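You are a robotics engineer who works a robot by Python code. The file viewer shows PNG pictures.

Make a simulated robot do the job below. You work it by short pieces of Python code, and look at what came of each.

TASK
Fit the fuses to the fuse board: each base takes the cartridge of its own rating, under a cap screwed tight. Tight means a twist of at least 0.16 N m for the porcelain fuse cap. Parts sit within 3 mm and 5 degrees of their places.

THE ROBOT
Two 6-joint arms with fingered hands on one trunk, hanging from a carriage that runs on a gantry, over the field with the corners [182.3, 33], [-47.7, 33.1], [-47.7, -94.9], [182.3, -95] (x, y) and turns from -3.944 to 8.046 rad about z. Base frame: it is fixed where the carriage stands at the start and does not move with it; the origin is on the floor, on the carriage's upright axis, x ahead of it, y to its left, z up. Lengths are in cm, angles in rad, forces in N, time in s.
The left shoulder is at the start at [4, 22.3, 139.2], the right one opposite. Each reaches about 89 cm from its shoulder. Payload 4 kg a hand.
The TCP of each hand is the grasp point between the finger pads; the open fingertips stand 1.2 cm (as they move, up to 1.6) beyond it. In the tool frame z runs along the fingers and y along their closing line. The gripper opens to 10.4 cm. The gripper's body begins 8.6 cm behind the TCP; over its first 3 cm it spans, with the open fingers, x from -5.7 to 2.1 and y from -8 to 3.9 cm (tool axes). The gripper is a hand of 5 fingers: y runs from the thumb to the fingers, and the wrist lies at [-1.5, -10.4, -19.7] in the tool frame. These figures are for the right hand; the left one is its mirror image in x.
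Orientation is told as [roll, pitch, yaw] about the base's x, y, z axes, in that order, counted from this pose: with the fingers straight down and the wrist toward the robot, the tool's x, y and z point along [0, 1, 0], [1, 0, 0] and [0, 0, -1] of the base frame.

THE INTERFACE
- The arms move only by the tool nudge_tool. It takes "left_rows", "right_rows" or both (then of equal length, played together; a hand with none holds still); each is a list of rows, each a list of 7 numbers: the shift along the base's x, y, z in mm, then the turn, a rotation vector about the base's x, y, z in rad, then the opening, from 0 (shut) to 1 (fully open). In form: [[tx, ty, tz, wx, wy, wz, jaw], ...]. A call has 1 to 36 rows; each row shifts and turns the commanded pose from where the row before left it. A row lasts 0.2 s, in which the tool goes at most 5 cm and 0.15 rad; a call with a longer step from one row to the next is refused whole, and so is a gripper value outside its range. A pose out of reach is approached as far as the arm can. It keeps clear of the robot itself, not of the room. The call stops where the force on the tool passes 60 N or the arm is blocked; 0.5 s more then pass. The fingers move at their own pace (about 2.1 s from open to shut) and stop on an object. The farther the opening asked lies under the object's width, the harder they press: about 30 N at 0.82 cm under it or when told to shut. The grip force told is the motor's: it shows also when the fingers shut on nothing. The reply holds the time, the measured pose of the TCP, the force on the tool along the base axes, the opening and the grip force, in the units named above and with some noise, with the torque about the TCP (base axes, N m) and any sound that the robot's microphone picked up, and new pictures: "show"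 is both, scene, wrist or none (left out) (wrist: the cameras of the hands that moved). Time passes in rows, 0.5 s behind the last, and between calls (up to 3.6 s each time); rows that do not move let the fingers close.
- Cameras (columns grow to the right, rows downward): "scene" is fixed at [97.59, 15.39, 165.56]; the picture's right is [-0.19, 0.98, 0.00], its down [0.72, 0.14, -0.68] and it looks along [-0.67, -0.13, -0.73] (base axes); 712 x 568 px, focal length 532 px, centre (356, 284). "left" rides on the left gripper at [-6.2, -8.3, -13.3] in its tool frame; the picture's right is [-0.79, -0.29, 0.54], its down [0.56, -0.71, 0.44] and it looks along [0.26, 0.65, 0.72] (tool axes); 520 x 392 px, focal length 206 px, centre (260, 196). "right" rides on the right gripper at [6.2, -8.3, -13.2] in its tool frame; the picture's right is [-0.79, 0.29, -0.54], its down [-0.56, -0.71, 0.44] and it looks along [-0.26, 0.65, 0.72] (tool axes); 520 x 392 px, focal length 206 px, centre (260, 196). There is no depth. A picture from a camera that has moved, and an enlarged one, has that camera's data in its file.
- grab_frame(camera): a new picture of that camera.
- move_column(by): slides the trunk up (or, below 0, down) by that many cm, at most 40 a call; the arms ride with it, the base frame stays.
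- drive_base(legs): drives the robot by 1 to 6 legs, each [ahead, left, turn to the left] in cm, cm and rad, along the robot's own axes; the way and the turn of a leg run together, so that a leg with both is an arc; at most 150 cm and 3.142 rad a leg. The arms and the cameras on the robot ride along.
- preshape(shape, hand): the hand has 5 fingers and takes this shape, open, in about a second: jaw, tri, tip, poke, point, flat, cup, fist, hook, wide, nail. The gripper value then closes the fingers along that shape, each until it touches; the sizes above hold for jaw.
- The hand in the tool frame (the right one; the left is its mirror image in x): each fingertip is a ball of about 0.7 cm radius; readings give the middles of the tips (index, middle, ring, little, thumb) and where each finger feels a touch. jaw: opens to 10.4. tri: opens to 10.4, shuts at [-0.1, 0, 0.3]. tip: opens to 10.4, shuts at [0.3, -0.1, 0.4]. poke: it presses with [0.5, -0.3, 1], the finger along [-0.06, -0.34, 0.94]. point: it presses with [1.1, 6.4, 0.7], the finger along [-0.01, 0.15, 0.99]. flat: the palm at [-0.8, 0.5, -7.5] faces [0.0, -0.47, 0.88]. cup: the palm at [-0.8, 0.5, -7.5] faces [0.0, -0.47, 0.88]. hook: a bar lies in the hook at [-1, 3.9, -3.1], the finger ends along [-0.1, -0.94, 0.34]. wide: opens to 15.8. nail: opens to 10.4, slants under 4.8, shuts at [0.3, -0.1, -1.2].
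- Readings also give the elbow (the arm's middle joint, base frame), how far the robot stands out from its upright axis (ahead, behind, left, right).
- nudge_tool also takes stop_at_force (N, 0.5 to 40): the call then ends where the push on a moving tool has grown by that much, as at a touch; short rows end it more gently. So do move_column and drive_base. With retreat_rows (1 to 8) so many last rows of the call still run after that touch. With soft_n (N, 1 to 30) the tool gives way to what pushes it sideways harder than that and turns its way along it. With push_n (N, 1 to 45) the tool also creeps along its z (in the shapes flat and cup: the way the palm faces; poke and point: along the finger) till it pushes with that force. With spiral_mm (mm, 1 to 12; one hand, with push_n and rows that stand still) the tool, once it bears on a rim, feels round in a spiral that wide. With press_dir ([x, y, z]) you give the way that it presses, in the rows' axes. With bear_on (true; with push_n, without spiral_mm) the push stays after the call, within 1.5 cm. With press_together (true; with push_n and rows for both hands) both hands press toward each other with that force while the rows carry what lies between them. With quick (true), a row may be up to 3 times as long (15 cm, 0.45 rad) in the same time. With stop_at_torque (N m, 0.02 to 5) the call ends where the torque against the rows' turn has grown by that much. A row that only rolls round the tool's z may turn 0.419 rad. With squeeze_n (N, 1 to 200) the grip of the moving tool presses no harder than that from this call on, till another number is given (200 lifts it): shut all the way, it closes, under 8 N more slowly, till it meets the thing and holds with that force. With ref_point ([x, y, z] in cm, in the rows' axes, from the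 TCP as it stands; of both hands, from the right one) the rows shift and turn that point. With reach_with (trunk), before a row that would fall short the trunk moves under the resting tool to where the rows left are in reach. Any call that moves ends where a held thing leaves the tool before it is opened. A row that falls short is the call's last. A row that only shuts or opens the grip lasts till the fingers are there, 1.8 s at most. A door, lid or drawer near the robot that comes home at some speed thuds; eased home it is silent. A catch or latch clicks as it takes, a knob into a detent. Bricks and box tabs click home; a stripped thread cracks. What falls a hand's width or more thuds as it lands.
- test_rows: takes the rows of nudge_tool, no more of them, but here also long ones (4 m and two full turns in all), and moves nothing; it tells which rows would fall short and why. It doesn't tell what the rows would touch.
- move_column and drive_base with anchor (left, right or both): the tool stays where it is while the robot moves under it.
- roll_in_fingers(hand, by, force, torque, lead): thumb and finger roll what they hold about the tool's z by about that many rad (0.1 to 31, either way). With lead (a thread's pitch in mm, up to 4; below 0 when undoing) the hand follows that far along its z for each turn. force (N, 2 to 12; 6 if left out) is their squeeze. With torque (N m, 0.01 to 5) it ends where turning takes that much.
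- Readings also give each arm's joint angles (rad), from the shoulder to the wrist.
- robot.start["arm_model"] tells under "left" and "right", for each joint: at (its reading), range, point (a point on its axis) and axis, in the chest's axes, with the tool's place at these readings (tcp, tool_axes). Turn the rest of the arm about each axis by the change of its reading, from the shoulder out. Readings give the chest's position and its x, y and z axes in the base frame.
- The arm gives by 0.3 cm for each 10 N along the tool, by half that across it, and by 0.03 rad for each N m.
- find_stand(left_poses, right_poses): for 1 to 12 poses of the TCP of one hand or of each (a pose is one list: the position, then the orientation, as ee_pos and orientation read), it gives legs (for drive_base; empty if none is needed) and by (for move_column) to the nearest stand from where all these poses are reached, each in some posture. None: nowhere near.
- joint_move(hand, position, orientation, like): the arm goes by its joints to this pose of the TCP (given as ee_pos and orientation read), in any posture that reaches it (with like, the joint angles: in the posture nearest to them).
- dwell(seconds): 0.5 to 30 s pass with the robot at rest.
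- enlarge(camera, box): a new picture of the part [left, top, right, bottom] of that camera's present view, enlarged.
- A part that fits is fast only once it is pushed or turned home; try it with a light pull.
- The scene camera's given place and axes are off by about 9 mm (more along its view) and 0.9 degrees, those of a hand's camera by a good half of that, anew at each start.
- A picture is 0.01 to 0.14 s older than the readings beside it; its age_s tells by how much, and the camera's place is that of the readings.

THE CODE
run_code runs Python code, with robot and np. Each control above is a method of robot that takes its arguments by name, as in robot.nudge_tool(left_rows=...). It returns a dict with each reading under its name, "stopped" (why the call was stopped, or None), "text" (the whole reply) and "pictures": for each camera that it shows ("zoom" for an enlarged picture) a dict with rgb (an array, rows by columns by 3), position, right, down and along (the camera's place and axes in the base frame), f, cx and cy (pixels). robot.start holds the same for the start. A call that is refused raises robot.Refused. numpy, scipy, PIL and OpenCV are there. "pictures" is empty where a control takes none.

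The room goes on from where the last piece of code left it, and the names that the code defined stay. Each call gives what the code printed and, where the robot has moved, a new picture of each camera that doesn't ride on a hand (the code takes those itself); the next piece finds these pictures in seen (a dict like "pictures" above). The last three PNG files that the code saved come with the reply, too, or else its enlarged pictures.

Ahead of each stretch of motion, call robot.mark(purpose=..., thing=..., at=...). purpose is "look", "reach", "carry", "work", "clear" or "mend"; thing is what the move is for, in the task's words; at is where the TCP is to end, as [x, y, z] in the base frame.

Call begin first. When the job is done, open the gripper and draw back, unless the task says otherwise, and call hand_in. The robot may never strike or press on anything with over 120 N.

Request:
begin()

```text
The code runs in /workdir/runs/start0.
clock: 0.0
left_ee_pos: [59.23, 42.49, 108.66]
left_orientation: [0.0, 0.0, -0.002]
left_wrist_force: [-0.2, 0.8, 0.9]
left_wrist_torque: [-0.05, -0.01, 0.01]
left_grip_width: 10.35
left_grasp_force: 0.1
left_shape: jaw
left_fingertips: [[-1.02, 5.82, 0.27], [0.98, 5.97, 0.39], [3.11, 5.92, -0.04], [5.51, 5.52, -1.82], [-0.07, -5.86, 0.14]]
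left_joint angles: [0.494, 0.464, 0.0, 1.669, 0.459, -1.506, 0.044]
left_elbow: [21.34, 37.92, 113.54]
right_ee_pos: [48.77, -38.74, 108.83]
right_orientation: [0.0, 0.0, 0.001]
right_wrist_force: [-0.1, -0.7, -0.1]
right_wrist_torque: [-0.01, 0.02, -0.01]
right_grip_width: 10.36
right_grasp_force: 0.0
right_shape: jaw
right_fingertips: [[1.08, 5.69, 0.33], [-1.02, 5.94, 0.36], [-3.05, 5.94, -0.03], [-5.54, 5.56, -1.75], [0.04, -6.0, 0.15]]
right_joint angles: [-0.763, 2.047, 0.0, 2.101, 0.319, -0.476, 1.766]
right_elbow: [17.13, -52.81, 148.44]
trunk travel left (down, up): [-72.5, 7.5]
robot x, y, heading: [0.11, -0.2, -0.003]
stands out: [66.8, 9.4, 48.7, 60.9]
chest position: [-0.06, -0.04, 139.21]
chest axes: [[1.0, 0.0, 0.0], [0.0, 1.0, 0.0], [0.0, 0.0, 1.0]]
at 0 s; pictures: scene
```

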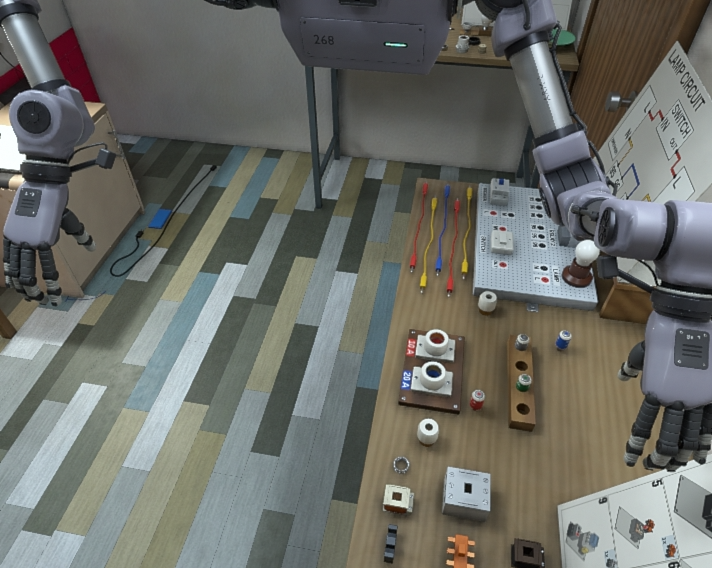

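```python
import json
print(robot.start.keys())
print(robot.start['text'])
print(json.dumps(robot.start['arm_model'], default=str))
sc=robot.start['pictures']['scene']
print({k:v for k,v in sc.items() if k!='rgb'})
from PIL import Image
r=robot.enlarge(camera='scene', box=[385,280,585,450])
Image.fromarray(r['pictures']['zoom']['rgb']).save('z1.png')
print(r['text'])
print({k:v for k,v in r['pictures']['zoom'].items() if k!='rgb'}, r['pictures']['zoom']['rgb'].shape)
r=robot.enlarge(camera='scene', box=[390,320,490,420])
Image.fromarray(r['pictures']['zoom']['rgb']).save('z2.png')
r=robot.enlarge(camera='scene', box=[480,320,590,430])
Image.fromarray(r['pictures']['zoom']['rgb']).save('z3.png')
```

```text
dict_keys(['stopped', 'text', 'clock', 'left_ee_pos', 'left_orientation', 'left_wrist_force', 'left_wrist_torque', 'left_grip_width', 'left_grasp_force', 'left_shape', 'left_fingertips', 'left_joint angles', 'left_elbow', 'right_ee_pos', 'right_orientation', 'right_wrist_force', 'right_wrist_torque', 'right_grip_width', 'right_grasp_force', 'right_shape', 'right_fingertips', 'right_joint angles', 'right_elbow', 'trunk travel left (down, up)', 'robot x, y, heading', 'stands out', 'chest position', 'chest axes', 'pictures', 'arm_model'])
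clock: 0.0
left_ee_pos: [59.23, 42.49, 108.66]
left_orientation: [0.0, 0.0, -0.002]
left_wrist_force: [-0.2, 0.8, 0.9]
left_wrist_torque: [-0.05, -0.01, 0.01]
left_grip_width: 10.35
left_grasp_force: 0.1
left_shape: jaw
left_fingertips: [[-1.02, 5.82, 0.27], [0.98, 5.97, 0.39], [3.11, 5.92, -0.04], [5.51, 5.52, -1.82], [-0.07, -5.86, 0.14]]
left_joint angles: [0.494, 0.464, 0.0, 1.669, 0.459, -1.506, 0.044]
left_elbow: [21.34, 37.92, 113.54]
right_ee_pos: [48.77, -38.74, 108.83]
right_orientation: [0.0, 0.0, 0.001]
right_wrist_force: [-0.1, -0.7, -0.1]
right_wrist_torque: [-0.01, 0.02, -0.01]
right_grip_width: 10.36
right_grasp_force: 0.0
right_shape: jaw
right_fingertips: [[1.08, 5.69, 0.33], [-1.02, 5.94, 0.36], [-3.05, 5.94, -0.03], [-5.54, 5.56, -1.75], [0.04, -6.0, 0.15]]
right_joint angles: [-0.763, 2.047, 0.0, 2.101, 0.319, -0.476, 1.766]
right_elbow: [17.13, -52.81, 148.44]
trunk travel left (down, up): [-72.5, 7.5]
robot x, y, heading: [0.11, -0.2, -0.003]
stands out: [66.8, 9.4, 48.7, 60.9]
chest position: [-0.06, -0.04, 139.21]
chest axes: [[1.0, 0.0, 0.0], [0.0, 1.0, 0.0], [0.0, 0.0, 1.0]]
{"left": {"at": [0.49428, 0.46426, 0.0, 1.66784, 0.45972, -1.50622, 0.04346], "range": [[-1.15192, 2.96706], [-0.40143, 2.56563], [0.0, 0.0], [0.03491, 2.51327], [-2.86234, 2.86234], [-2.00713, 2.00713], [-3.00197, 3.00197]], "point": [[4.0, 15.24, 0.0], [4.0, 22.3, 0.0], [8.38, 26.92, -8.12], [21.26, 37.71, -25.65], [31.05, 38.63, -22.46], [48.81, 43.97, -10.78], [52.12, 43.97, -15.17]], "axis": [[0.0, -1.0, 0.0], [0.8803, 0.0, 0.4745], [0.0, 0.0, 0.0], [0.2124, -0.8942, -0.3942], [-0.835, 0.0434, -0.5485], [-0.0348, -0.9991, -0.0261], [-0.6018, 0.0001, 0.7987]], "slides": [false, false, false, false, false, false, false], "tcp": [59.25, 42.47, -30.5], "tool_axes": [[0.0,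 1.0, -0.0001], [1.0, 0.0, 0.0], [0.0, -0.0001, -1.0]]}, "right": {"at": [-0.76288, 2.04692, 0.0, 2.1005, 0.3187, -0.4756, 1.76697], "range": [[-1.15192, 2.96706], [-0.40143, 2.56563], [0.0, 0.0], [0.03491, 2.51327], [-2.86234, 2.86234], [-2.00713, 2.00713], [-3.00197, 3.00197]], "point": [[4.0, -15.23, 0.0], [4.0, -22.3, 0.0], [7.27, -31.47, 3.42], [17.09, -52.88, 9.31], [23.6, -50.77, 1.57], [38.24, -40.11, -10.77], [41.55, -40.11, -15.17]], "axis": [[0.0, -1.0, 0.0], [-0.7229, 0.0, 0.691], [0.0, 0.0, 0.0], [0.6141, 0.4584, 0.6424], [0.4637, 0.4491, -0.7637], [0.7833, 0.195, 0.5903], [0.6018, 0.0, -0.7986]], "slides": [false, false, false, false, false, false, false], "tcp": [48.69, -38.61, -30.5], "tool_axes": [[0.0, 1.0, 0.0], [1.0, 0.0, 0.0], [0.0, 0.0, -1.0]]}}
{'position': array([ 97.59,  15.39, 165.56]), 'right': array([-0.1933,  0.9811,  0.    ]), 'down': array([ 0.7174,  0.1413, -0.6822]), 'along': array([-0.6693, -0.1319, -0.7312]), 'f': 532.0, 'cx': 356.0, 'cy': 284.0, 'age_s': 0.115}
3.34 times; it has an f, cx and cy of its own
{'position': array([ 97.59,  15.39, 165.56]), 'right': array([-0.1933,  0.9811,  0.    ]), 'down': array([ 0.7174,  0.1413, -0.6822]), 'along': array([-0.6693, -0.1319, -0.7312]), 'f': 1777.6, 'cx': -75.0, 'cy': 13.4, 'age_s': 0.115} (568, 712, 3)
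at 0 s; pictures: z1.png, z2.png, z3.png
```

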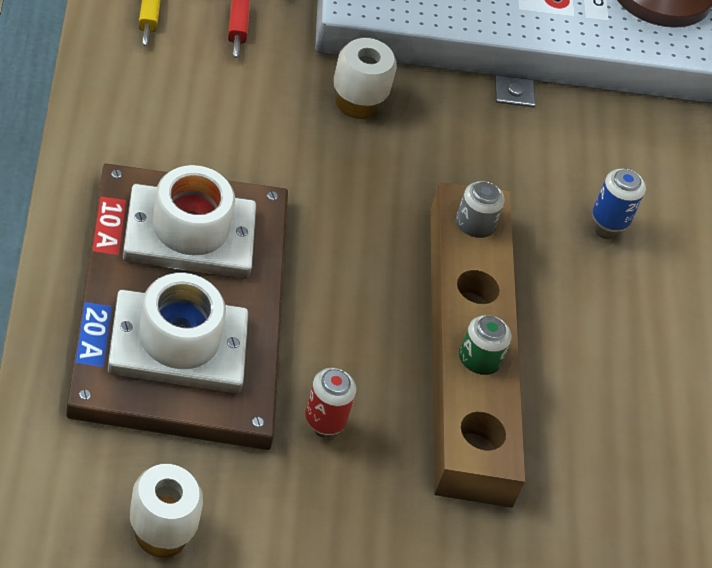

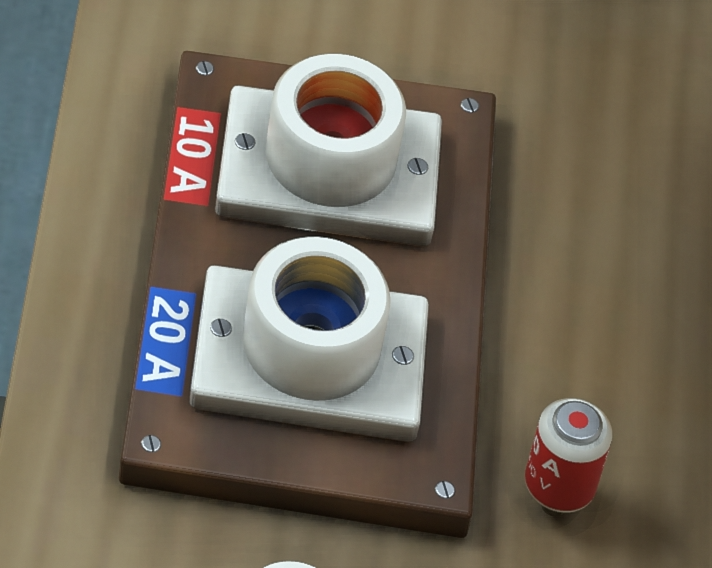

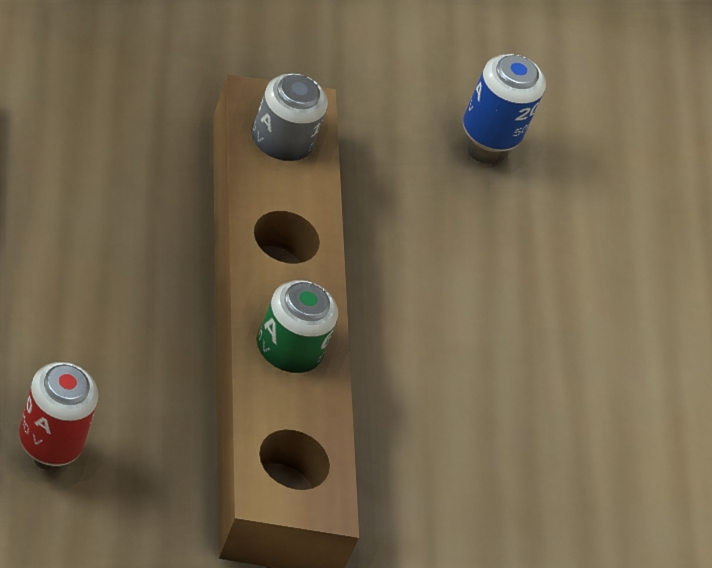

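```python
def show(p,name,scale=1):
    im=Image.fromarray(p['rgb'])
    if scale!=1: im=im.resize((int(im.width*scale),int(im.height*scale)),Image.LANCZOS)
    im.save(name)
def meta(p): return {k:(np.round(v,4).tolist() if isinstance(v,np.ndarray) else v) for k,v in p.items() if k!='rgb'}
L0=robot.grab_frame(camera='left')['pictures']['left']; show(L0,'l0.png',2); print(meta(L0))
R0=robot.grab_frame(camera='right')['pictures']['right']; show(R0,'r0.png',2); print(meta(R0))
S0=robot.grab_frame(camera='scene')['pictures']['scene']; show(S0,'s0.png',2)
```

```text
{'position': [51.13, 36.23, 122.08], 'right': [-0.2892, -0.7887, -0.5426], 'down': [-0.7063, 0.5584, -0.4352], 'along': [0.6462, 0.2573, -0.7185], 'f': 205.8, 'cx': 260.0, 'cy': 196.0, 'age_s': 0.13}
{'position': [40.42, -32.46, 122.01], 'right': [0.289, -0.7878, 0.5438], 'down': [-0.7058, -0.5592, -0.435], 'along': [0.6468, -0.2581, -0.7177], 'f': 205.8, 'cx': 260.0, 'cy': 196.0, 'age_s': 0.12}
at 0 s; pictures: l0.png, r0.png, s0.png
```

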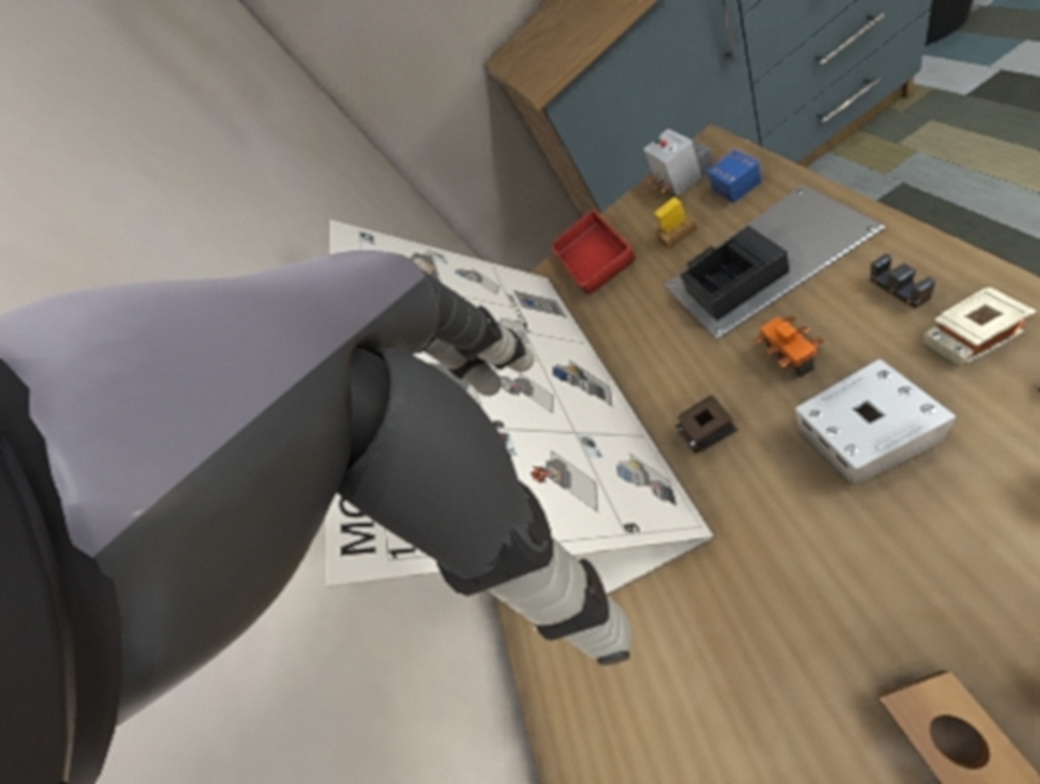

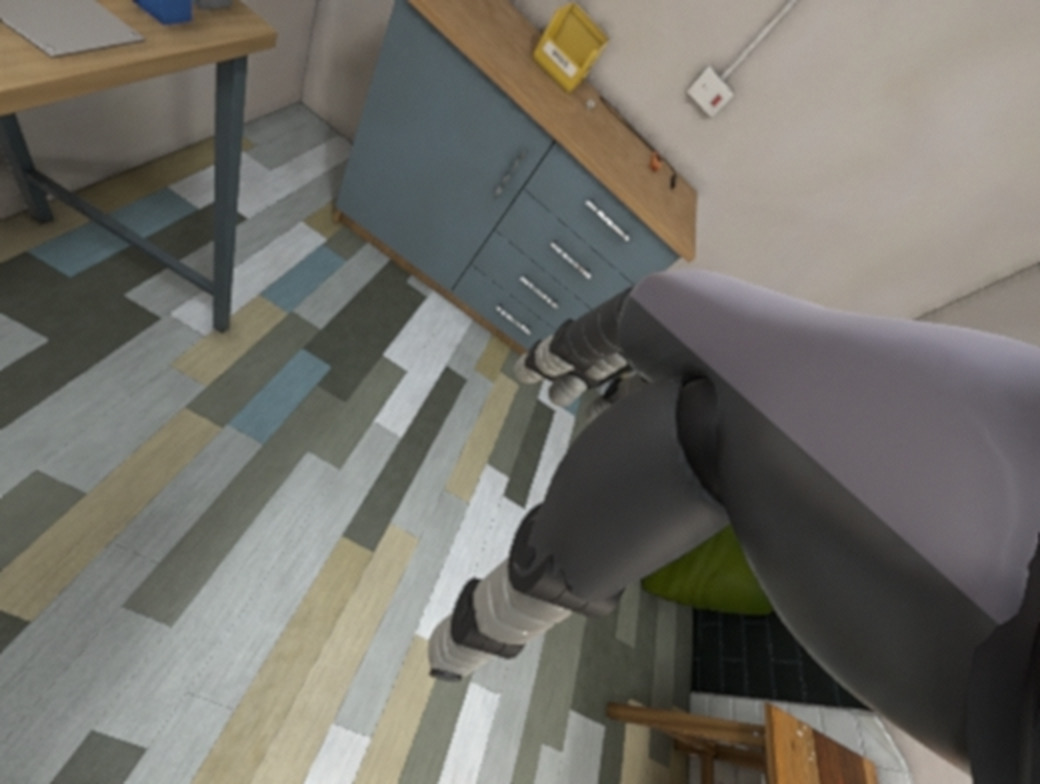

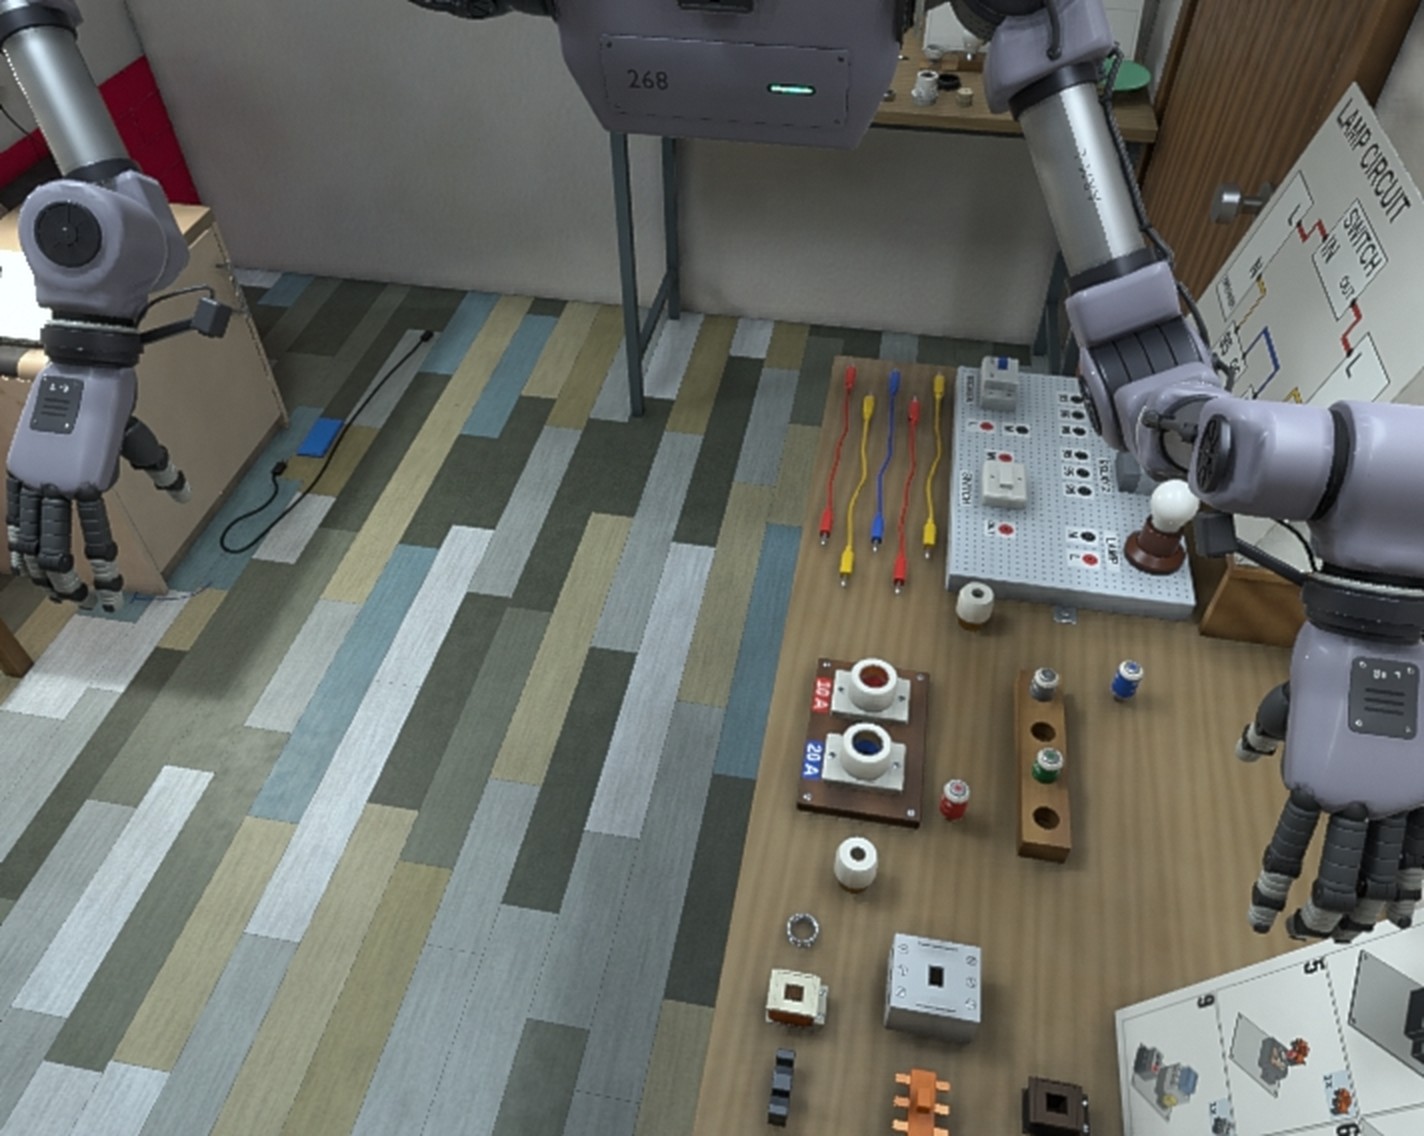

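```python
def ray(p,u,v):
    d=np.array(p['along'])+np.array(p['right'])*(u-p['cx'])/p['f']+np.array(p['down'])*(v-p['cy'])/p['f']
    return np.array(p['position'],float), d/np.linalg.norm(d)
def tri(*obs):
    A=np.zeros((3,3));b=np.zeros(3);rs=[]
    for p,u,v in obs:
        o,d=ray(p,u,v);M=np.eye(3)-np.outer(d,d);A+=M;b+=M@o;rs.append((o,d))
    X=np.linalg.solve(A,b)
    return X,[round(float(np.linalg.norm(np.cross(X-o,d))),2) for o,d in rs]
def onz(p,u,v,z):
    o,d=ray(p,u,v);return o+d*(z-o[2])/d[2]
def proj(p,X):
    q=np.array(X,float)-np.array(p['position']);z=q@np.array(p['along'])
    return np.array([p['cx']+p['f']*(q@np.array(p['right']))/z,p['cy']+p['f']*(q@np.array(p['down']))/z])
np.set_printoptions(precision=2,suppress=True)
for n,a,b in [('grey',(869,411),(935,975)),('coil',(984,316),(794,992)),('brown',(704,416),(1055,1103)),('rackhole',(959,741),(1046,818)),('sign',(711,538),(1117,1010)),('rackc1',(881,698),(1069,849)),('rackc2',(946,672),(1020,842))]:
    print(n,tri((L0,a[0]/2,a[1]/2),(S0,b[0]/2,b[1]/2)))
```

```text
grey (array([62.43, 25.16, 86.15]), [0.55, 0.55])
coil (array([64.98, 14.86, 84.65]), [0.7, 0.7])
brown (array([69.45, 34.25, 84.45]), [0.44, 0.44])
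rackhole (array([45.4 , 34.19, 83.31]), [0.63, 0.63])
sign (array([60.68, 39.84, 81.6 ]), [0.41, 0.41])
rackc1 (array([47.96, 36.2 , 82.96]), [0.52, 0.52])
rackc2 (array([48.07, 32.18, 82.95]), [0.47, 0.47])
at 0 s; pictures: none, as the robot has not moved
```

```python
Z={}
def zoom(cam,box,name,save=True):
    p=robot.enlarge(camera=cam,box=list(box))['pictures']['zoom']
    Z[name]=p
    if save: show(p,name+'.png')
    return p
zoom('scene',[405,365,505,445],'za'); zoom('scene',[455,275,585,365],'zb'); zoom('scene',[395,320,495,400],'zc')
for k in ['za','zb','zc']: print(meta(Z[k]))
```

```text
{'position': [97.59, 15.39, 165.56], 'right': [-0.1933, 0.9811, 0.0], 'down': [0.7174, 0.1413, -0.6822], 'along': [-0.6693, -0.1319, -0.7312], 'f': 3777.4, 'cx': -346.9, 'cy': -575.1, 'age_s': 0.115}
{'position': [97.59, 15.39, 165.56], 'right': [-0.1933, 0.9811, 0.0], 'down': [0.7174, 0.1413, -0.6822], 'along': [-0.6693, -0.1319, -0.7312], 'f': 2913.9, 'cx': -542.2, 'cy': 86.8, 'age_s': 0.115}
{'position': [97.59, 15.39, 165.56], 'right': [-0.1933, 0.9811, 0.0], 'down': [0.7174, 0.1413, -0.6822], 'along': [-0.6693, -0.1319, -0.7312], 'f': 3777.4, 'cx': -275.9, 'cy': -255.6, 'age_s': 0.115}
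at 0 s; pictures: za.png, zb.png, zc.png
```

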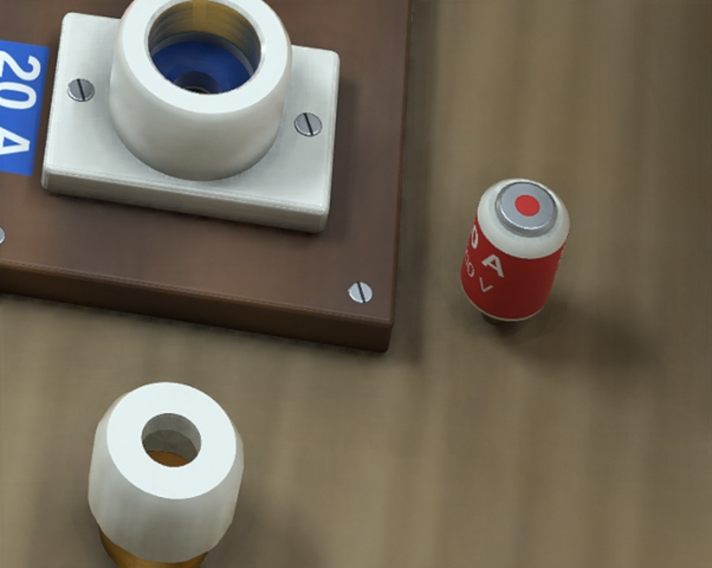

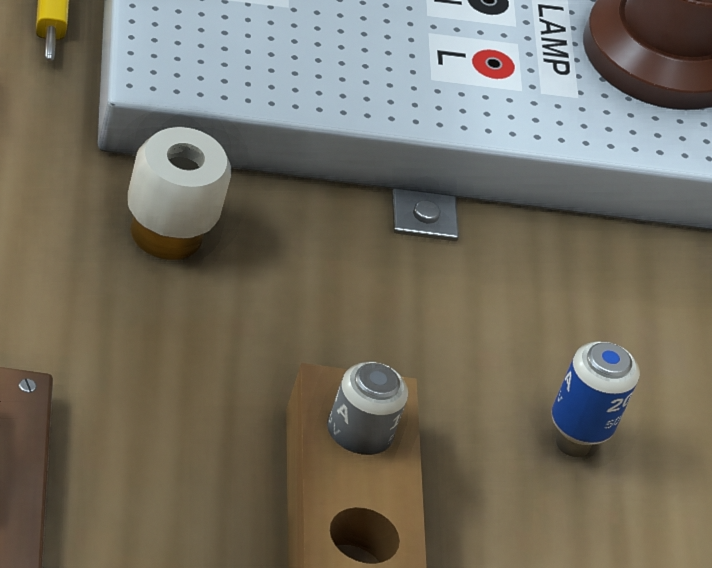

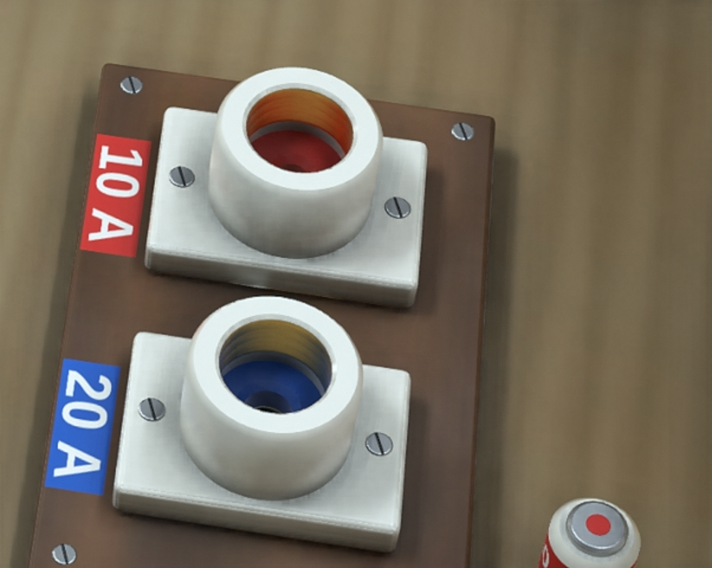

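```python
zt=80.5
za,zb,zc=Z['za'],Z['zb'],Z['zc']
def dist(p,X): return (np.array(X)-p['position'])@p['along']
for n,p,uv,z,w in [('red top',za,(527,205),zt+5,97),('red tip',za,(503,313),zt,40),('cap1 top',za,(171,440),zt+4.4,155),('cap2 top',zb,(185,156),zt+4.4,100),('cap2 bot',zb,(168,231),zt,72),('blue top',zb,(610,357),zt+5,68),('blue tip',zb,(578,443),zt,40),('b10',zc,(300,130),zt+6,107),('b20',zc,(276,364),zt+6,112),('board corner',za,(389,352),zt,0),('board corner top',za,(393,320),zt+1.2,0)]:
    X=onz(p,*uv,z);print(n,X,round(w*dist(p,X)/p['f'],2))
# table edges
for uv in [(835,357),(697,1130),(1210,636),(1117,1010)]:
    print(uv,onz(S0,uv[0]/2,uv[1]/2,zt))
print('lamp',onz(S0,1156/2,560/2,zt+3))
```

```text
red top [45.64 26.8  85.5 ] 2.36
red tip [45.68 27.04 80.5 ] 1.01
cap1 top [53.22 18.97 84.9 ] 3.62
cap2 top [21.99 27.94 84.9 ] 3.7
cap2 bot [21.88 28.09 80.5 ] 2.75
blue top [29.14 42.51 85.5 ] 2.35
blue tip [29.1 42.8 80.5] 1.43
b10 [35.84 18.56 86.5 ] 2.8
b20 [43.21 18.64 86.5 ] 2.78
board corner [47.34 24.28 80.5 ] 0.0
board corner top [47.14 24.2  81.7 ] 0.0
(835, 357) [-21.44   8.75  80.5 ]
(697, 1130) [75.17  9.85 80.5 ]
(1210, 636) [19.21 52.31 80.5 ]
(1117, 1010) [60.29 40.56 80.5 ]
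lamp [12.22 46.63 83.5 ]
at 0 s; pictures: none, as the robot has not moved
```

```python
from scipy.spatial.transform import Rotation as Rot
from scipy.optimize import least_squares
AM=robot.start['arm_model']
R0m=np.array([[0,1,0],[1,0,0],[0,0,-1.]]).T
def Rtool(o): return Rot.from_euler('xyz',o).as_matrix()@R0m
def fk(q,hand='left',chest=np.array([-0.06,-0.04,139.21])):
    m=AM[hand];R=np.eye(3);t=np.zeros(3);pts=[]
    for i in range(7):
        p=np.array(m['point'][i]);a=np.array(m['axis'][i])
        pts.append(R@p+t+chest)
        if np.linalg.norm(a)<.5: continue
        Ri=Rot.from_rotvec(a/np.linalg.norm(a)*(q[i]-m['at'][i])).as_matrix()
        t=R@(p-Ri@p)+t;R=R@Ri
    return R@np.array(m['tcp'])+t+chest,R@np.array(m['tool_axes']).T,np.array(pts)
def ik(pos,o,q0,hand='left',chest=np.array([-0.06,-0.04,139.21])):
    idx=[0,1,3,4,5,6];rg=np.array(AM[hand]['range'])[idx];Rt=Rtool(o)
    def f(x):
        q=np.zeros(7);q[idx]=x;p,R,_=fk(q,hand,chest)
        return np.r_[p-pos,30*Rot.from_matrix(R@Rt.T).as_rotvec()]
    s=least_squares(f,np.clip(np.array(q0)[idx],rg[:,0]+1e-3,rg[:,1]-1e-3),bounds=(rg[:,0],rg[:,1]))
    q=np.zeros(7);q[idx]=s.x;return q,np.linalg.norm(s.fun)
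q0=np.array(robot.start['left_joint angles']);p0=np.array(robot.start['left_ee_pos'])
T={'red':[45.6,26.9,84.5],'blue':[29.1,42.6,84.5],'b10':[35.8,18.6,89],'b20':[43.2,18.6,89],'cap1':[53.2,19,83.7],'cap2':[22,28,83.7]}
for yaw in [-0.8,0,0.5,1.0,1.57]:
    print('yaw',yaw)
    for n,t in T.items():
        q=q0.copy()
        for s in np.linspace(0,1,9)[1:]:
            q,e=ik(p0+(np.array(t)-p0)*s,[0,0,yaw*s],q)
        print(' ',n,q,round(e,2),'elbow',fk(q)[2][3],'wrist',fk(q)[2][5])
```

```text
yaw -0.8
  red [ 0.03  0.22  0.    1.68  0.69 -1.25 -0.82] 0.0 elbow [  7.88  29.93 105.76] wrist [ 39.4   35.43 104.22]
  blue [-0.59  0.96  0.    1.86  1.37 -0.66 -0.88] 0.0 elbow [ -4.48  50.54 121.24] wrist [ 22.9   51.13 104.22]
  b10 [-0.25 -0.04  0.    2.12  0.43 -1.41 -0.78] 0.0 elbow [ -1.51  21.03 105.12] wrist [ 29.6   27.13 108.72]
  b20 [-0.03 -0.03  0.    1.91  0.43 -1.42 -0.77] 0.0 elbow [  5.88  21.3  104.73] wrist [ 37.    27.13 108.72]
  cap1 [ 0.26 -0.01  0.    1.39  0.47 -1.21 -0.87] 0.0 elbow [ 15.72  22.04 106.74] wrist [ 47.    27.53 103.42]
  cap2 [-0.73  0.46  0.    2.17  0.76 -0.87 -0.73] 0.0 elbow [-14.4   37.45 114.19] wrist [ 15.8   36.53 103.42]
yaw 0
  red [-0.08 -0.    0.    1.74 -0.   -1.01 -0.  ] 0.0 elbow [  4.13  22.13 104.67] wrist [ 35.16  28.4  104.22]
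  blue [-0.68  0.67  0.    1.94  0.27 -0.58  0.43] 0.0 elbow [-10.74  43.65 116.4 ] wrist [ 18.66  44.1  104.22]
  b10 [-0.35 -0.39  0.    2.09 -0.24 -1.07 -0.22] 0.0 elbow [ -4.2    9.16 108.3 ] wrist [ 25.36  20.1  108.72]
  b20 [-0.14 -0.31  0.    1.91 -0.25 -1.11 -0.11] 0.0 elbow [  2.49  11.63 106.37] wrist [ 32.76  20.1  108.72]
  cap1 [ 0.14 -0.19  0.    1.43 -0.21 -0.93  0.03] 0.0 elbow [ 11.72  15.66 106.21] wrist [ 42.76  20.5  103.42]
  cap2 [-0.78  0.05  0.    2.14  0.01 -0.71  0.04] 0.0 elbow [-18.19  23.93 112.74] wrist [ 11.56  29.5  103.42]
yaw 0.5
  red [-0.06 -0.14  0.    1.64 -0.48 -1.01  0.59] 0.0 elbow [  4.88  17.45 105.02] wrist [ 35.72  23.21 104.22]
  blue [-0.61  0.46  0.    1.94 -0.14 -0.84  0.93] 0.0 elbow [-11.31  37.4  112.16] wrist [ 19.22  38.91 104.22]
  b10 [-0.32 -0.4   0.    1.96 -0.57 -1.02  0.39] 3.09 elbow [ -3.14   8.82 108.19] wrist [ 26.69  18.4  107.93]
  b20 [-0.12 -0.4   0.    1.77 -0.67 -1.06  0.48] 1.08 elbow [  3.28   8.82 107.4 ] wrist [ 33.7   16.08 108.44]
  cap1 [ 0.16 -0.28  0.    1.29 -0.69 -0.94  0.73] 0.0 elbow [ 12.36  12.79 107.07] wrist [ 43.32  15.31 103.42]
  cap2 [-0.75 -0.17  0.    2.06 -0.5  -0.74  0.62] 0.0 elbow [-16.93  16.48 112.3 ] wrist [ 12.12  24.31 103.42]
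yaw 1.0
  red [ 0.02 -0.21  0.    1.48 -0.8  -1.2   1.15] 0.0 elbow [  7.76  14.93 105.67] wrist [ 38.7   18.93 104.22]
  blue [-0.48  0.27  0.    1.9  -0.38 -1.16  1.27] 0.0 elbow [ -8.8   31.58 108.48] wrist [ 22.2   34.63 104.22]
  b10 [-0.21 -0.4   0.    1.8  -0.87 -1.2   1.  ] 4.99 elbow [  0.17   8.82 107.61] wrist [ 30.56  15.89 107.49]
  b20 [-0.01 -0.4   0.    1.59 -0.93 -1.25  1.08] 2.62 elbow [  6.58   8.82 107.5 ] wrist [ 37.43  13.27 108.08]
  cap1 [ 0.27 -0.32  0.    1.09 -0.95 -1.16  1.35] 0.0 elbow [ 15.55  11.51 108.5 ] wrist [ 46.3   11.03 103.42]
  cap2 [-0.67 -0.3   0.    1.97 -0.86 -0.94  1.17] 0.0 elbow [-14.01  12.16 111.48] wrist [ 15.1   20.03 103.42]
yaw 1.57
  red [ 0.19 -0.23  0.    1.27 -0.88 -1.52  1.69] 0.0 elbow [ 13.08  14.31 106.86] wrist [ 44.09  16.46 104.22]
  blue [-0.31  0.16  0.    1.8  -0.49 -1.53  1.65] 0.0 elbow [ -3.44  27.84 105.93] wrist [ 27.59  32.16 104.22]
  b10 [-0.03 -0.4   0.    1.59 -1.   -1.59  1.56] 4.89 elbow [  5.9    8.82 107.45] wrist [ 36.76  13.04 107.69]
  b20 [ 0.16 -0.4   0.    1.37 -1.02 -1.61  1.65] 2.21 elbow [ 11.86   8.82 108.39] wrist [ 42.98  10.26 108.24]
  cap1 [ 0.48 -0.32  0.    0.76 -0.92 -1.47  1.93] 0.0 elbow [ 21.76  11.52 111.63] wrist [ 51.69   8.56 103.42]
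  cap2 [-0.51 -0.35  0.    1.87 -0.98 -1.33  1.63] 0.0 elbow [ -9.23  10.47 109.53] wrist [ 20.49  17.56 103.42]
at 0 s; pictures: none, as the robot has not moved
```

```python
c=onz(S0,287/2,422/2,0);print('cab foot',c, onz(S0,165/2,593/2,0))
for z in [60,70,80,90]: print(z,onz(S0,213/2,207/2,z))
print('chair leg',onz(S0,15/2,672/2,0))
ch=np.array([0,-12,139.21])
for yaw in [1.0,1.3,1.57]:
    print('yaw',yaw)
    for n,t in T.items():
        q=q0.copy();pp=p0+[0,-12,0]
        for s in np.linspace(0,1,9)[1:]:
            q,e=ik(pp+(np.array(t)-pp)*s,[0,0,yaw*s],q,chest=ch)
        print(' ',n,q,round(e,2),'elbow',fk(q,chest=ch)[2][3],'wrist',fk(q,chest=ch)[2][5])
print(robot.find_stand(left_poses=[t+[0,0,1.3] for t in T.values()])['text'])
```

```text
cab foot [ -81.72 -125.65    0.  ] [ -24.95 -124.85    0.  ]
60 [ -76.05 -119.79   60.  ]
70 [ -59.6  -106.98   70.  ]
80 [-43.15 -94.18  80.  ]
90 [-26.7  -81.37  90.  ]
chair leg [  -0.46 -142.47    0.  ]
yaw 1.0
  red [ 0.02  0.09  0.    1.51 -0.49 -1.21  1.11] 0.0 elbow [  7.85  13.24 105.01] wrist [ 38.7   18.93 104.22]
  blue [-0.55  0.68  0.    1.76 -0.09 -0.99  1.47] 0.0 elbow [ -7.46  31.88 114.79] wrist [ 22.2   34.63 104.22]
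  b10 [-0.25 -0.19  0.    1.92 -0.71 -1.28  0.99] 0.0 elbow [ -1.47   3.8  105.73] wrist [ 28.9   10.63 108.72]
  b20 [-0.04 -0.15  0.    1.72 -0.7  -1.32  1.02] 0.0 elbow [  5.74   5.02 105.12] wrist [ 36.3   10.63 108.72]
  cap1 [ 0.25 -0.09  0.    1.19 -0.69 -1.15  1.2 ] 0.0 elbow [ 15.44   7.17 106.76] wrist [ 46.3   11.03 103.42]
  cap2 [-0.69  0.2   0.    1.98 -0.5  -1.05  1.35] 0.0 elbow [-15.14  17.06 111.26] wrist [ 15.1   20.03 103.42]
yaw 1.3
  red [ 0.1   0.04  0.    1.41 -0.59 -1.36  1.38] 0.0 elbow [ 10.52  11.84 105.32] wrist [ 41.36  17.24 104.22]
  blue [-0.44  0.59  0.    1.74 -0.13 -1.23  1.62] 0.0 elbow [ -5.53  29.44 112.08] wrist [ 24.86  32.94 104.22]
  b10 [-0.18 -0.22  0.    1.83 -0.83 -1.44  1.26] 0.0 elbow [  1.13   2.73 105.63] wrist [ 31.56   8.94 108.72]
  b20 [ 0.04 -0.18  0.    1.62 -0.8  -1.47  1.3 ] 0.0 elbow [  8.27   4.13 105.49] wrist [ 38.96   8.94 108.72]
  cap1 [ 0.34 -0.11  0.    1.06 -0.76 -1.3   1.5 ] 0.0 elbow [ 18.18   6.43 107.95] wrist [ 48.96   9.34 103.42]
  cap2 [-0.6   0.12  0.    1.95 -0.56 -1.26  1.53] 0.0 elbow [-12.78  14.53 109.32] wrist [ 17.76  18.34 103.42]
yaw 1.57
  red [ 0.18  0.03  0.    1.31 -0.62 -1.5   1.61] 0.0 elbow [ 13.28  11.18 105.95] wrist [ 44.09  16.46 104.22]
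  blue [-0.34  0.53  0.    1.7  -0.14 -1.42  1.76] 0.0 elbow [ -3.09  27.69 110.21] wrist [ 27.59  32.16 104.22]
  b10 [-0.1  -0.23  0.    1.75 -0.87 -1.61  1.49] 0.0 elbow [  3.75   2.61 105.53] wrist [ 34.29   8.16 108.72]
  b20 [ 0.11 -0.18  0.    1.52 -0.83 -1.63  1.54] 0.0 elbow [ 10.88   4.01 105.95] wrist [ 41.69   8.16 108.72]
  cap1 [ 0.43 -0.12  0.    0.91 -0.76 -1.44  1.76] 0.0 elbow [ 21.13   6.2  109.49] wrist [ 51.69   8.56 103.42]
  cap2 [-0.51  0.09  0.    1.92 -0.57 -1.45  1.7 ] 0.0 elbow [-10.23  13.26 107.87] wrist [ 20.49  17.56 103.42]
legs: [[7.5, -7.5, 0.0]]
by: 0.0
at 0 s; pictures: scene
```

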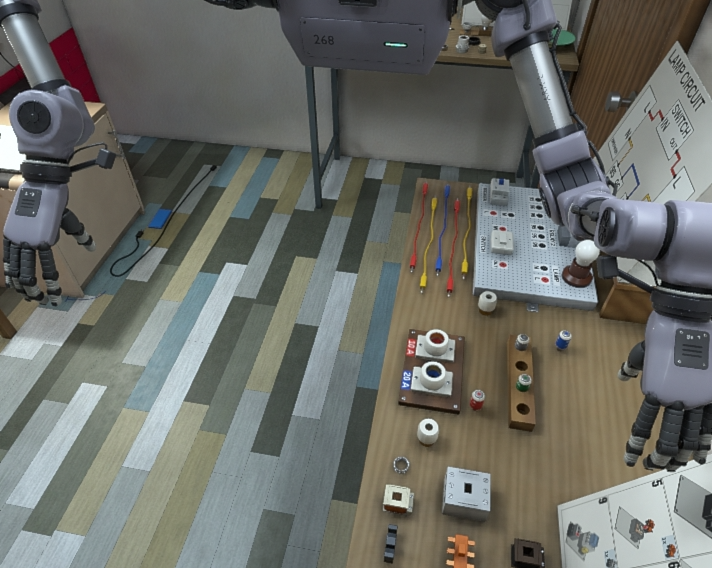

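```python
def mosaic(cam,box,k=4):
    W,H=(712,568) if cam=='scene' else (520,392)
    tw,th=W/k,H/k
    nx=int(np.ceil((box[2]-box[0])/tw-1e-6));ny=int(np.ceil((box[3]-box[1])/th-1e-6))
    x0=min(box[0],W-nx*tw);y0=min(box[1],H-ny*th)
    rows=[];first=None;ps=[]
    for j in range(ny):
        row=[]
        for i in range(nx):
            p=robot.enlarge(camera=cam,box=[x0+i*tw,y0+j*th,x0+(i+1)*tw,y0+(j+1)*th])['pictures']['zoom']
            if first is None: first=p
            ps.append(p);row.append(p['rgb'])
        rows.append(np.hstack(row))
    out=dict(first);out['rgb']=np.vstack(rows)
    for key in ['position','right','down','along']: out[key]=np.mean([p[key] for p in ps],0)
    return out
SM0=mosaic('scene',[356,142,712,568],4); print(meta(SM0),SM0['rgb'].shape)
LM0=mosaic('left',[260,0,520,392],4); LM0['pose']=(np.array(robot.start['left_ee_pos']),np.array(robot.start['left_orientation'])); print(meta(LM0),LM0['rgb'].shape)
robot.mark(purpose='reach',thing='10 A cartridge',at=[45.6,26.9,84.5])
r=robot.drive_base(legs=[[0,-12,0]]);print(r['text'])
r=robot.preshape(shape='tip',hand='left');print(r['text'])
L1=robot.grab_frame(camera='left')['pictures']['left']; show(L1,'l1.png',2)
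```

```text
{'position': [97.59, 15.39, 165.56], 'right': [-0.1933, 0.9811, 0.0], 'down': [0.7174, 0.1413, -0.6822], 'along': [-0.6693, -0.1319, -0.7312], 'f': 2128.1, 'cx': 0.0, 'cy': 568.0, 'age_s': 0.115} (1704, 1424, 3)
{'position': [51.13, 36.23, 122.08], 'right': [-0.2892, -0.7887, -0.5426], 'down': [-0.7063, 0.5584, -0.4352], 'along': [0.6462, 0.2573, -0.7185], 'f': 823.2, 'cx': 0.0, 'cy': 784.0, 'age_s': 0.13, 'pose': (array([ 59.23,  42.49, 108.66]), array([ 0.,  0., -0.]))} (1568, 1040, 3)
clock: 1.4
left_ee_pos: [59.29, 30.49, 108.73]
left_orientation: [0.0, 0.0, -0.002]
left_wrist_force: [0.0, -0.6, 0.5]
left_wrist_torque: [0.01, 0.0, -0.02]
left_grip_width: 10.35
left_grasp_force: 0.0
left_shape: jaw
left_fingertips: [[-1.02, 5.82, 0.27], [0.98, 5.97, 0.39], [3.11, 5.92, -0.04], [5.51, 5.52, -1.82], [-0.07, -5.86, 0.14]]
left_joint angles: [0.494, 0.464, 0.0, 1.669, 0.459, -1.506, 0.044]
left_elbow: [21.3, 25.68, 113.89]
right_ee_pos: [48.66, -50.65, 108.65]
right_orientation: [0.0, 0.0, 0.001]
right_wrist_force: [0.0, -1.6, 0.3]
right_wrist_torque: [0.04, 0.0, -0.02]
right_grip_width: 10.36
right_grasp_force: 0.0
right_shape: jaw
right_fingertips: [[1.08, 5.69, 0.33], [-1.02, 5.94, 0.36], [-3.05, 5.94, -0.03], [-5.54, 5.56, -1.75], [0.04, -6.0, 0.15]]
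right_joint angles: [-0.763, 2.047, 0.0, 2.101, 0.319, -0.475, 1.766]
right_elbow: [17.31, -64.93, 148.2]
trunk travel left (down, up): [-72.5, 7.5]
robot x, y, heading: [-0.14, -11.65, -0.001]
stands out: [66.8, 9.4, 48.7, 60.9]
chest position: [0.04, -11.84, 139.2]
chest axes: [[1.0, -0.0001, 0.0], [0.0001, 1.0, -0.0002], [0.0, 0.0002, 1.0]]
clock: 2.3
left_ee_pos: [59.28, 30.46, 108.74]
left_orientation: [0.0, 0.0, -0.002]
left_wrist_force: [-0.6, 0.3, 0.4]
left_wrist_torque: [-0.03, 0.0, -0.01]
left_grip_width: 9.9
left_grasp_force: 0.2
left_shape: tip
left_fingertips: [[-1.1, 5.65, 0.28], [1.0, -0.33, -4.15], [2.55, -0.79, -5.04], [4.25, -0.97, -5.59], [-0.07, -5.86, 0.14]]
left_joint angles: [0.494, 0.464, 0.0, 1.669, 0.459, -1.506, 0.044]
left_elbow: [21.25, 25.67, 113.52]
right_ee_pos: [48.65, -50.67, 108.64]
right_orientation: [0.0, 0.0, 0.001]
right_wrist_force: [0.0, -0.2, -1.1]
right_wrist_torque: [0.03, -0.02, 0.03]
right_grip_width: 10.36
right_grasp_force: 0.0
right_shape: jaw
right_fingertips: [[1.08, 5.69, 0.33], [-1.02, 5.94, 0.36], [-3.05, 5.94, -0.03], [-5.54, 5.56, -1.75], [0.04, -6.0, 0.15]]
right_joint angles: [-0.763, 2.047, 0.0, 2.101, 0.319, -0.476, 1.766]
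right_elbow: [17.31, -64.93, 148.2]
trunk travel left (down, up): [-72.5, 7.5]
robot x, y, heading: [-0.14, -11.69, -0.001]
stands out: [65.8, 9.4, 48.7, 60.9]
chest position: [0.04, -11.87, 139.2]
chest axes: [[1.0, -0.0001, 0.0], [0.0001, 1.0, 0.0], [0.0, 0.0, 1.0]]
at 2 s; pictures: scene, l1.png
```

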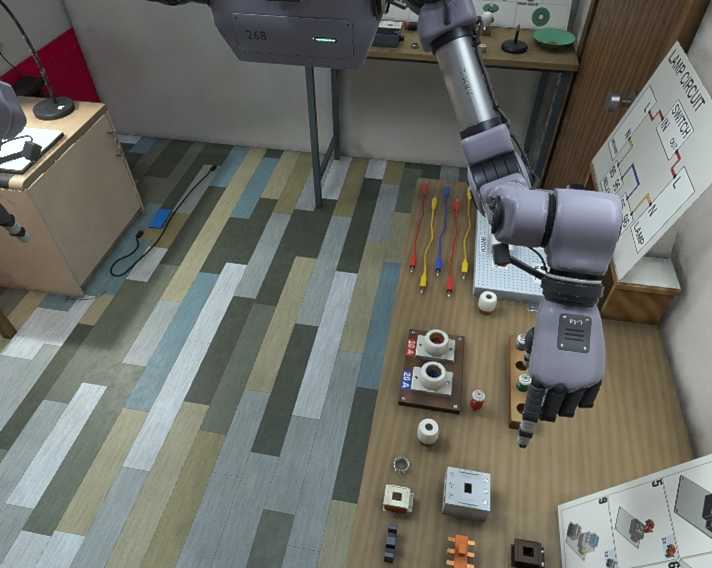

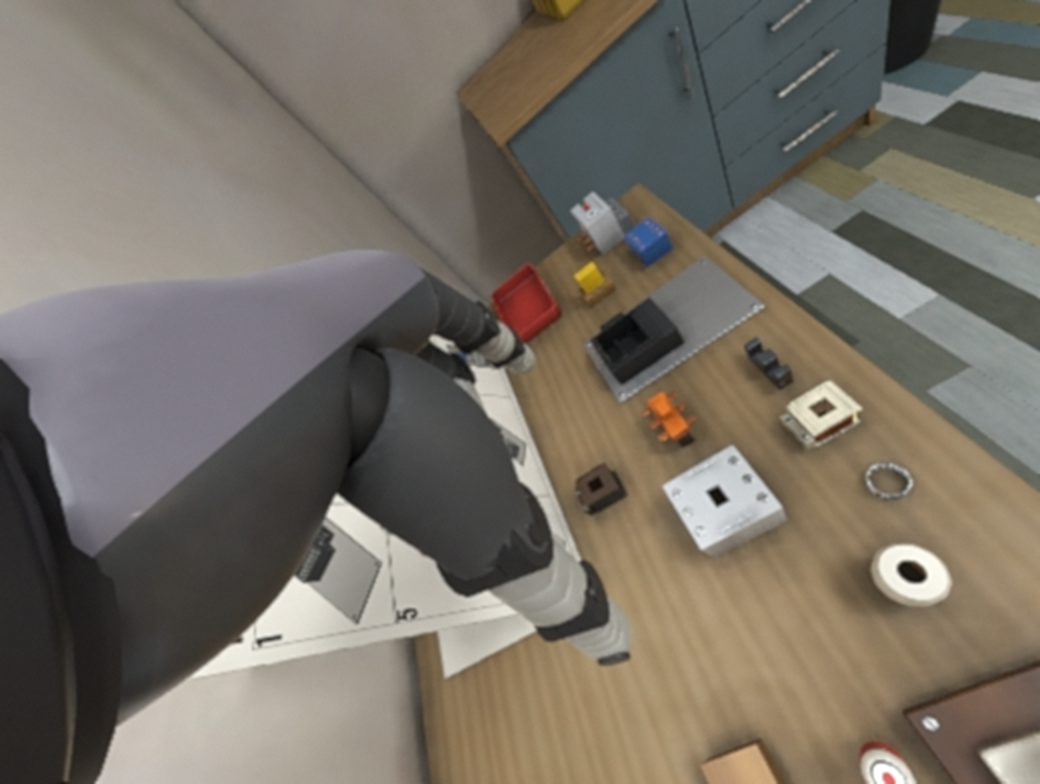

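```python
ST={'r':r}
def cur():
    r=ST['r'];return np.array(r['left_ee_pos'],float),np.array(r['left_orientation'],float)
def brief(r):
    ST['r']=r
    for k in ['clock','stopped','left_ee_pos','left_orientation','left_wrist_force','left_wrist_torque','left_grip_width','left_grasp_force','left_fingertips']: print(k,r.get(k))
    known=('clock','left_ee_pos','left_orientation','left_wrist_force','left_wrist_torque','left_grip_width','left_grasp_force','left_fingertips','left_shape','left_joint','left_elbow','right_','trunk travel','robot x','stands out','chest')
    for l in r['text'].split('\n'):
        if not l.startswith(known): print('  >',l)
def path_rows(pts,o1=None,jaw0=1,jaw1=None,step=3.0,wstep=0.13,n=None,start=None,jspan=(0,1),ospan=(0,1)):
    """smooth path (Bezier through control points) from the present pose"""
    p0,o0=cur() if start is None else start
    P=np.array([p0]+[np.array(p,float) for p in pts])
    from math import comb
    m=len(P)-1;ts=np.linspace(0,1,400)
    C=sum(comb(m,i)*((1-ts)**(m-i)*ts**i)[:,None]*P[i] for i in range(m+1))
    s=np.r_[0,np.cumsum(np.linalg.norm(np.diff(C,axis=0),axis=1))];L=s[-1]
    w=np.zeros(3) if o1 is None else (Rot.from_euler('xyz',o1)*Rot.from_euler('xyz',o0).inv()).as_rotvec()
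    if n is None: n=int(max(2,np.ceil(1.3*L/step),np.ceil(1.3*np.linalg.norm(w)/wstep/(ospan[1]-ospan[0]))))
    u=(np.arange(n)+.5)/n;v=np.minimum(1,np.minimum(u,1-u)/0.22);f=np.r_[0,np.cumsum(v)];f/=f[-1]
    Q=np.array([np.interp(f*L,s,C[:,k]) for k in range(3)]).T
    if jaw1 is None: jaw1=jaw0
    fo=np.clip((f-ospan[0])/(ospan[1]-ospan[0]),0,1);fj=np.clip((f-jspan[0])/(jspan[1]-jspan[0]),0,1)
    return [[float(x) for x in np.r_[(Q[i+1]-Q[i])*10,w*(fo[i+1]-fo[i]),jaw0+(jaw1-jaw0)*fj[i+1]]] for i in range(n)]
def hand_mosaic(box=(0,0,520,392),k=4):
    m=mosaic('left',box,k);m['pose']=cur();m['tips']=np.array(ST['r']['left_fingertips']);return m
LM1=hand_mosaic((260,0,520,392))
SM1=mosaic('scene',[356,142,712,568],4);SM1['pose']=cur();SM1['tips']=np.array(r['left_fingertips'])
rows=path_rows([[47,27,103],[45.6,26.9,94]],o1=[0,0,1.5],jaw0=1,jaw1=0.46)
print(len(rows));print(robot.test_rows(left_rows=rows)['text'])
r=robot.nudge_tool(left_rows=rows);brief(r)
LM2=hand_mosaic();show(LM2,'l2.png',0.6)
```

```text
16
every row is in reach
left fingertips at the last pose, as now bent (base frame): [[47.1, 32.6, 93.7], [44.6, 26.7, 98.2], [42.9, 26.4, 99.1], [41.3, 26.3, 99.6], [45.2, 21.1, 93.8]]
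clock 6.0
stopped None
left_ee_pos [45.43, 26.95, 94.09]
left_orientation [-0.002, 0.002, 1.503]
left_wrist_force [0.1, 0.2, 0.3]
left_wrist_torque [0.04, -0.02, 0.04]
left_grip_width 4.52
left_grasp_force 0.1
left_fingertips [[-0.79, 2.93, 0.45], [0.95, -0.38, -4.7], [2.62, -0.71, -5.52], [4.16, -0.98, -6.33], [-0.01, -3.09, 0.36]]
  > left joints allow a turn about the tool's z of: [3.316, -0.524]
at 6 s; pictures: scene, l2.png
```

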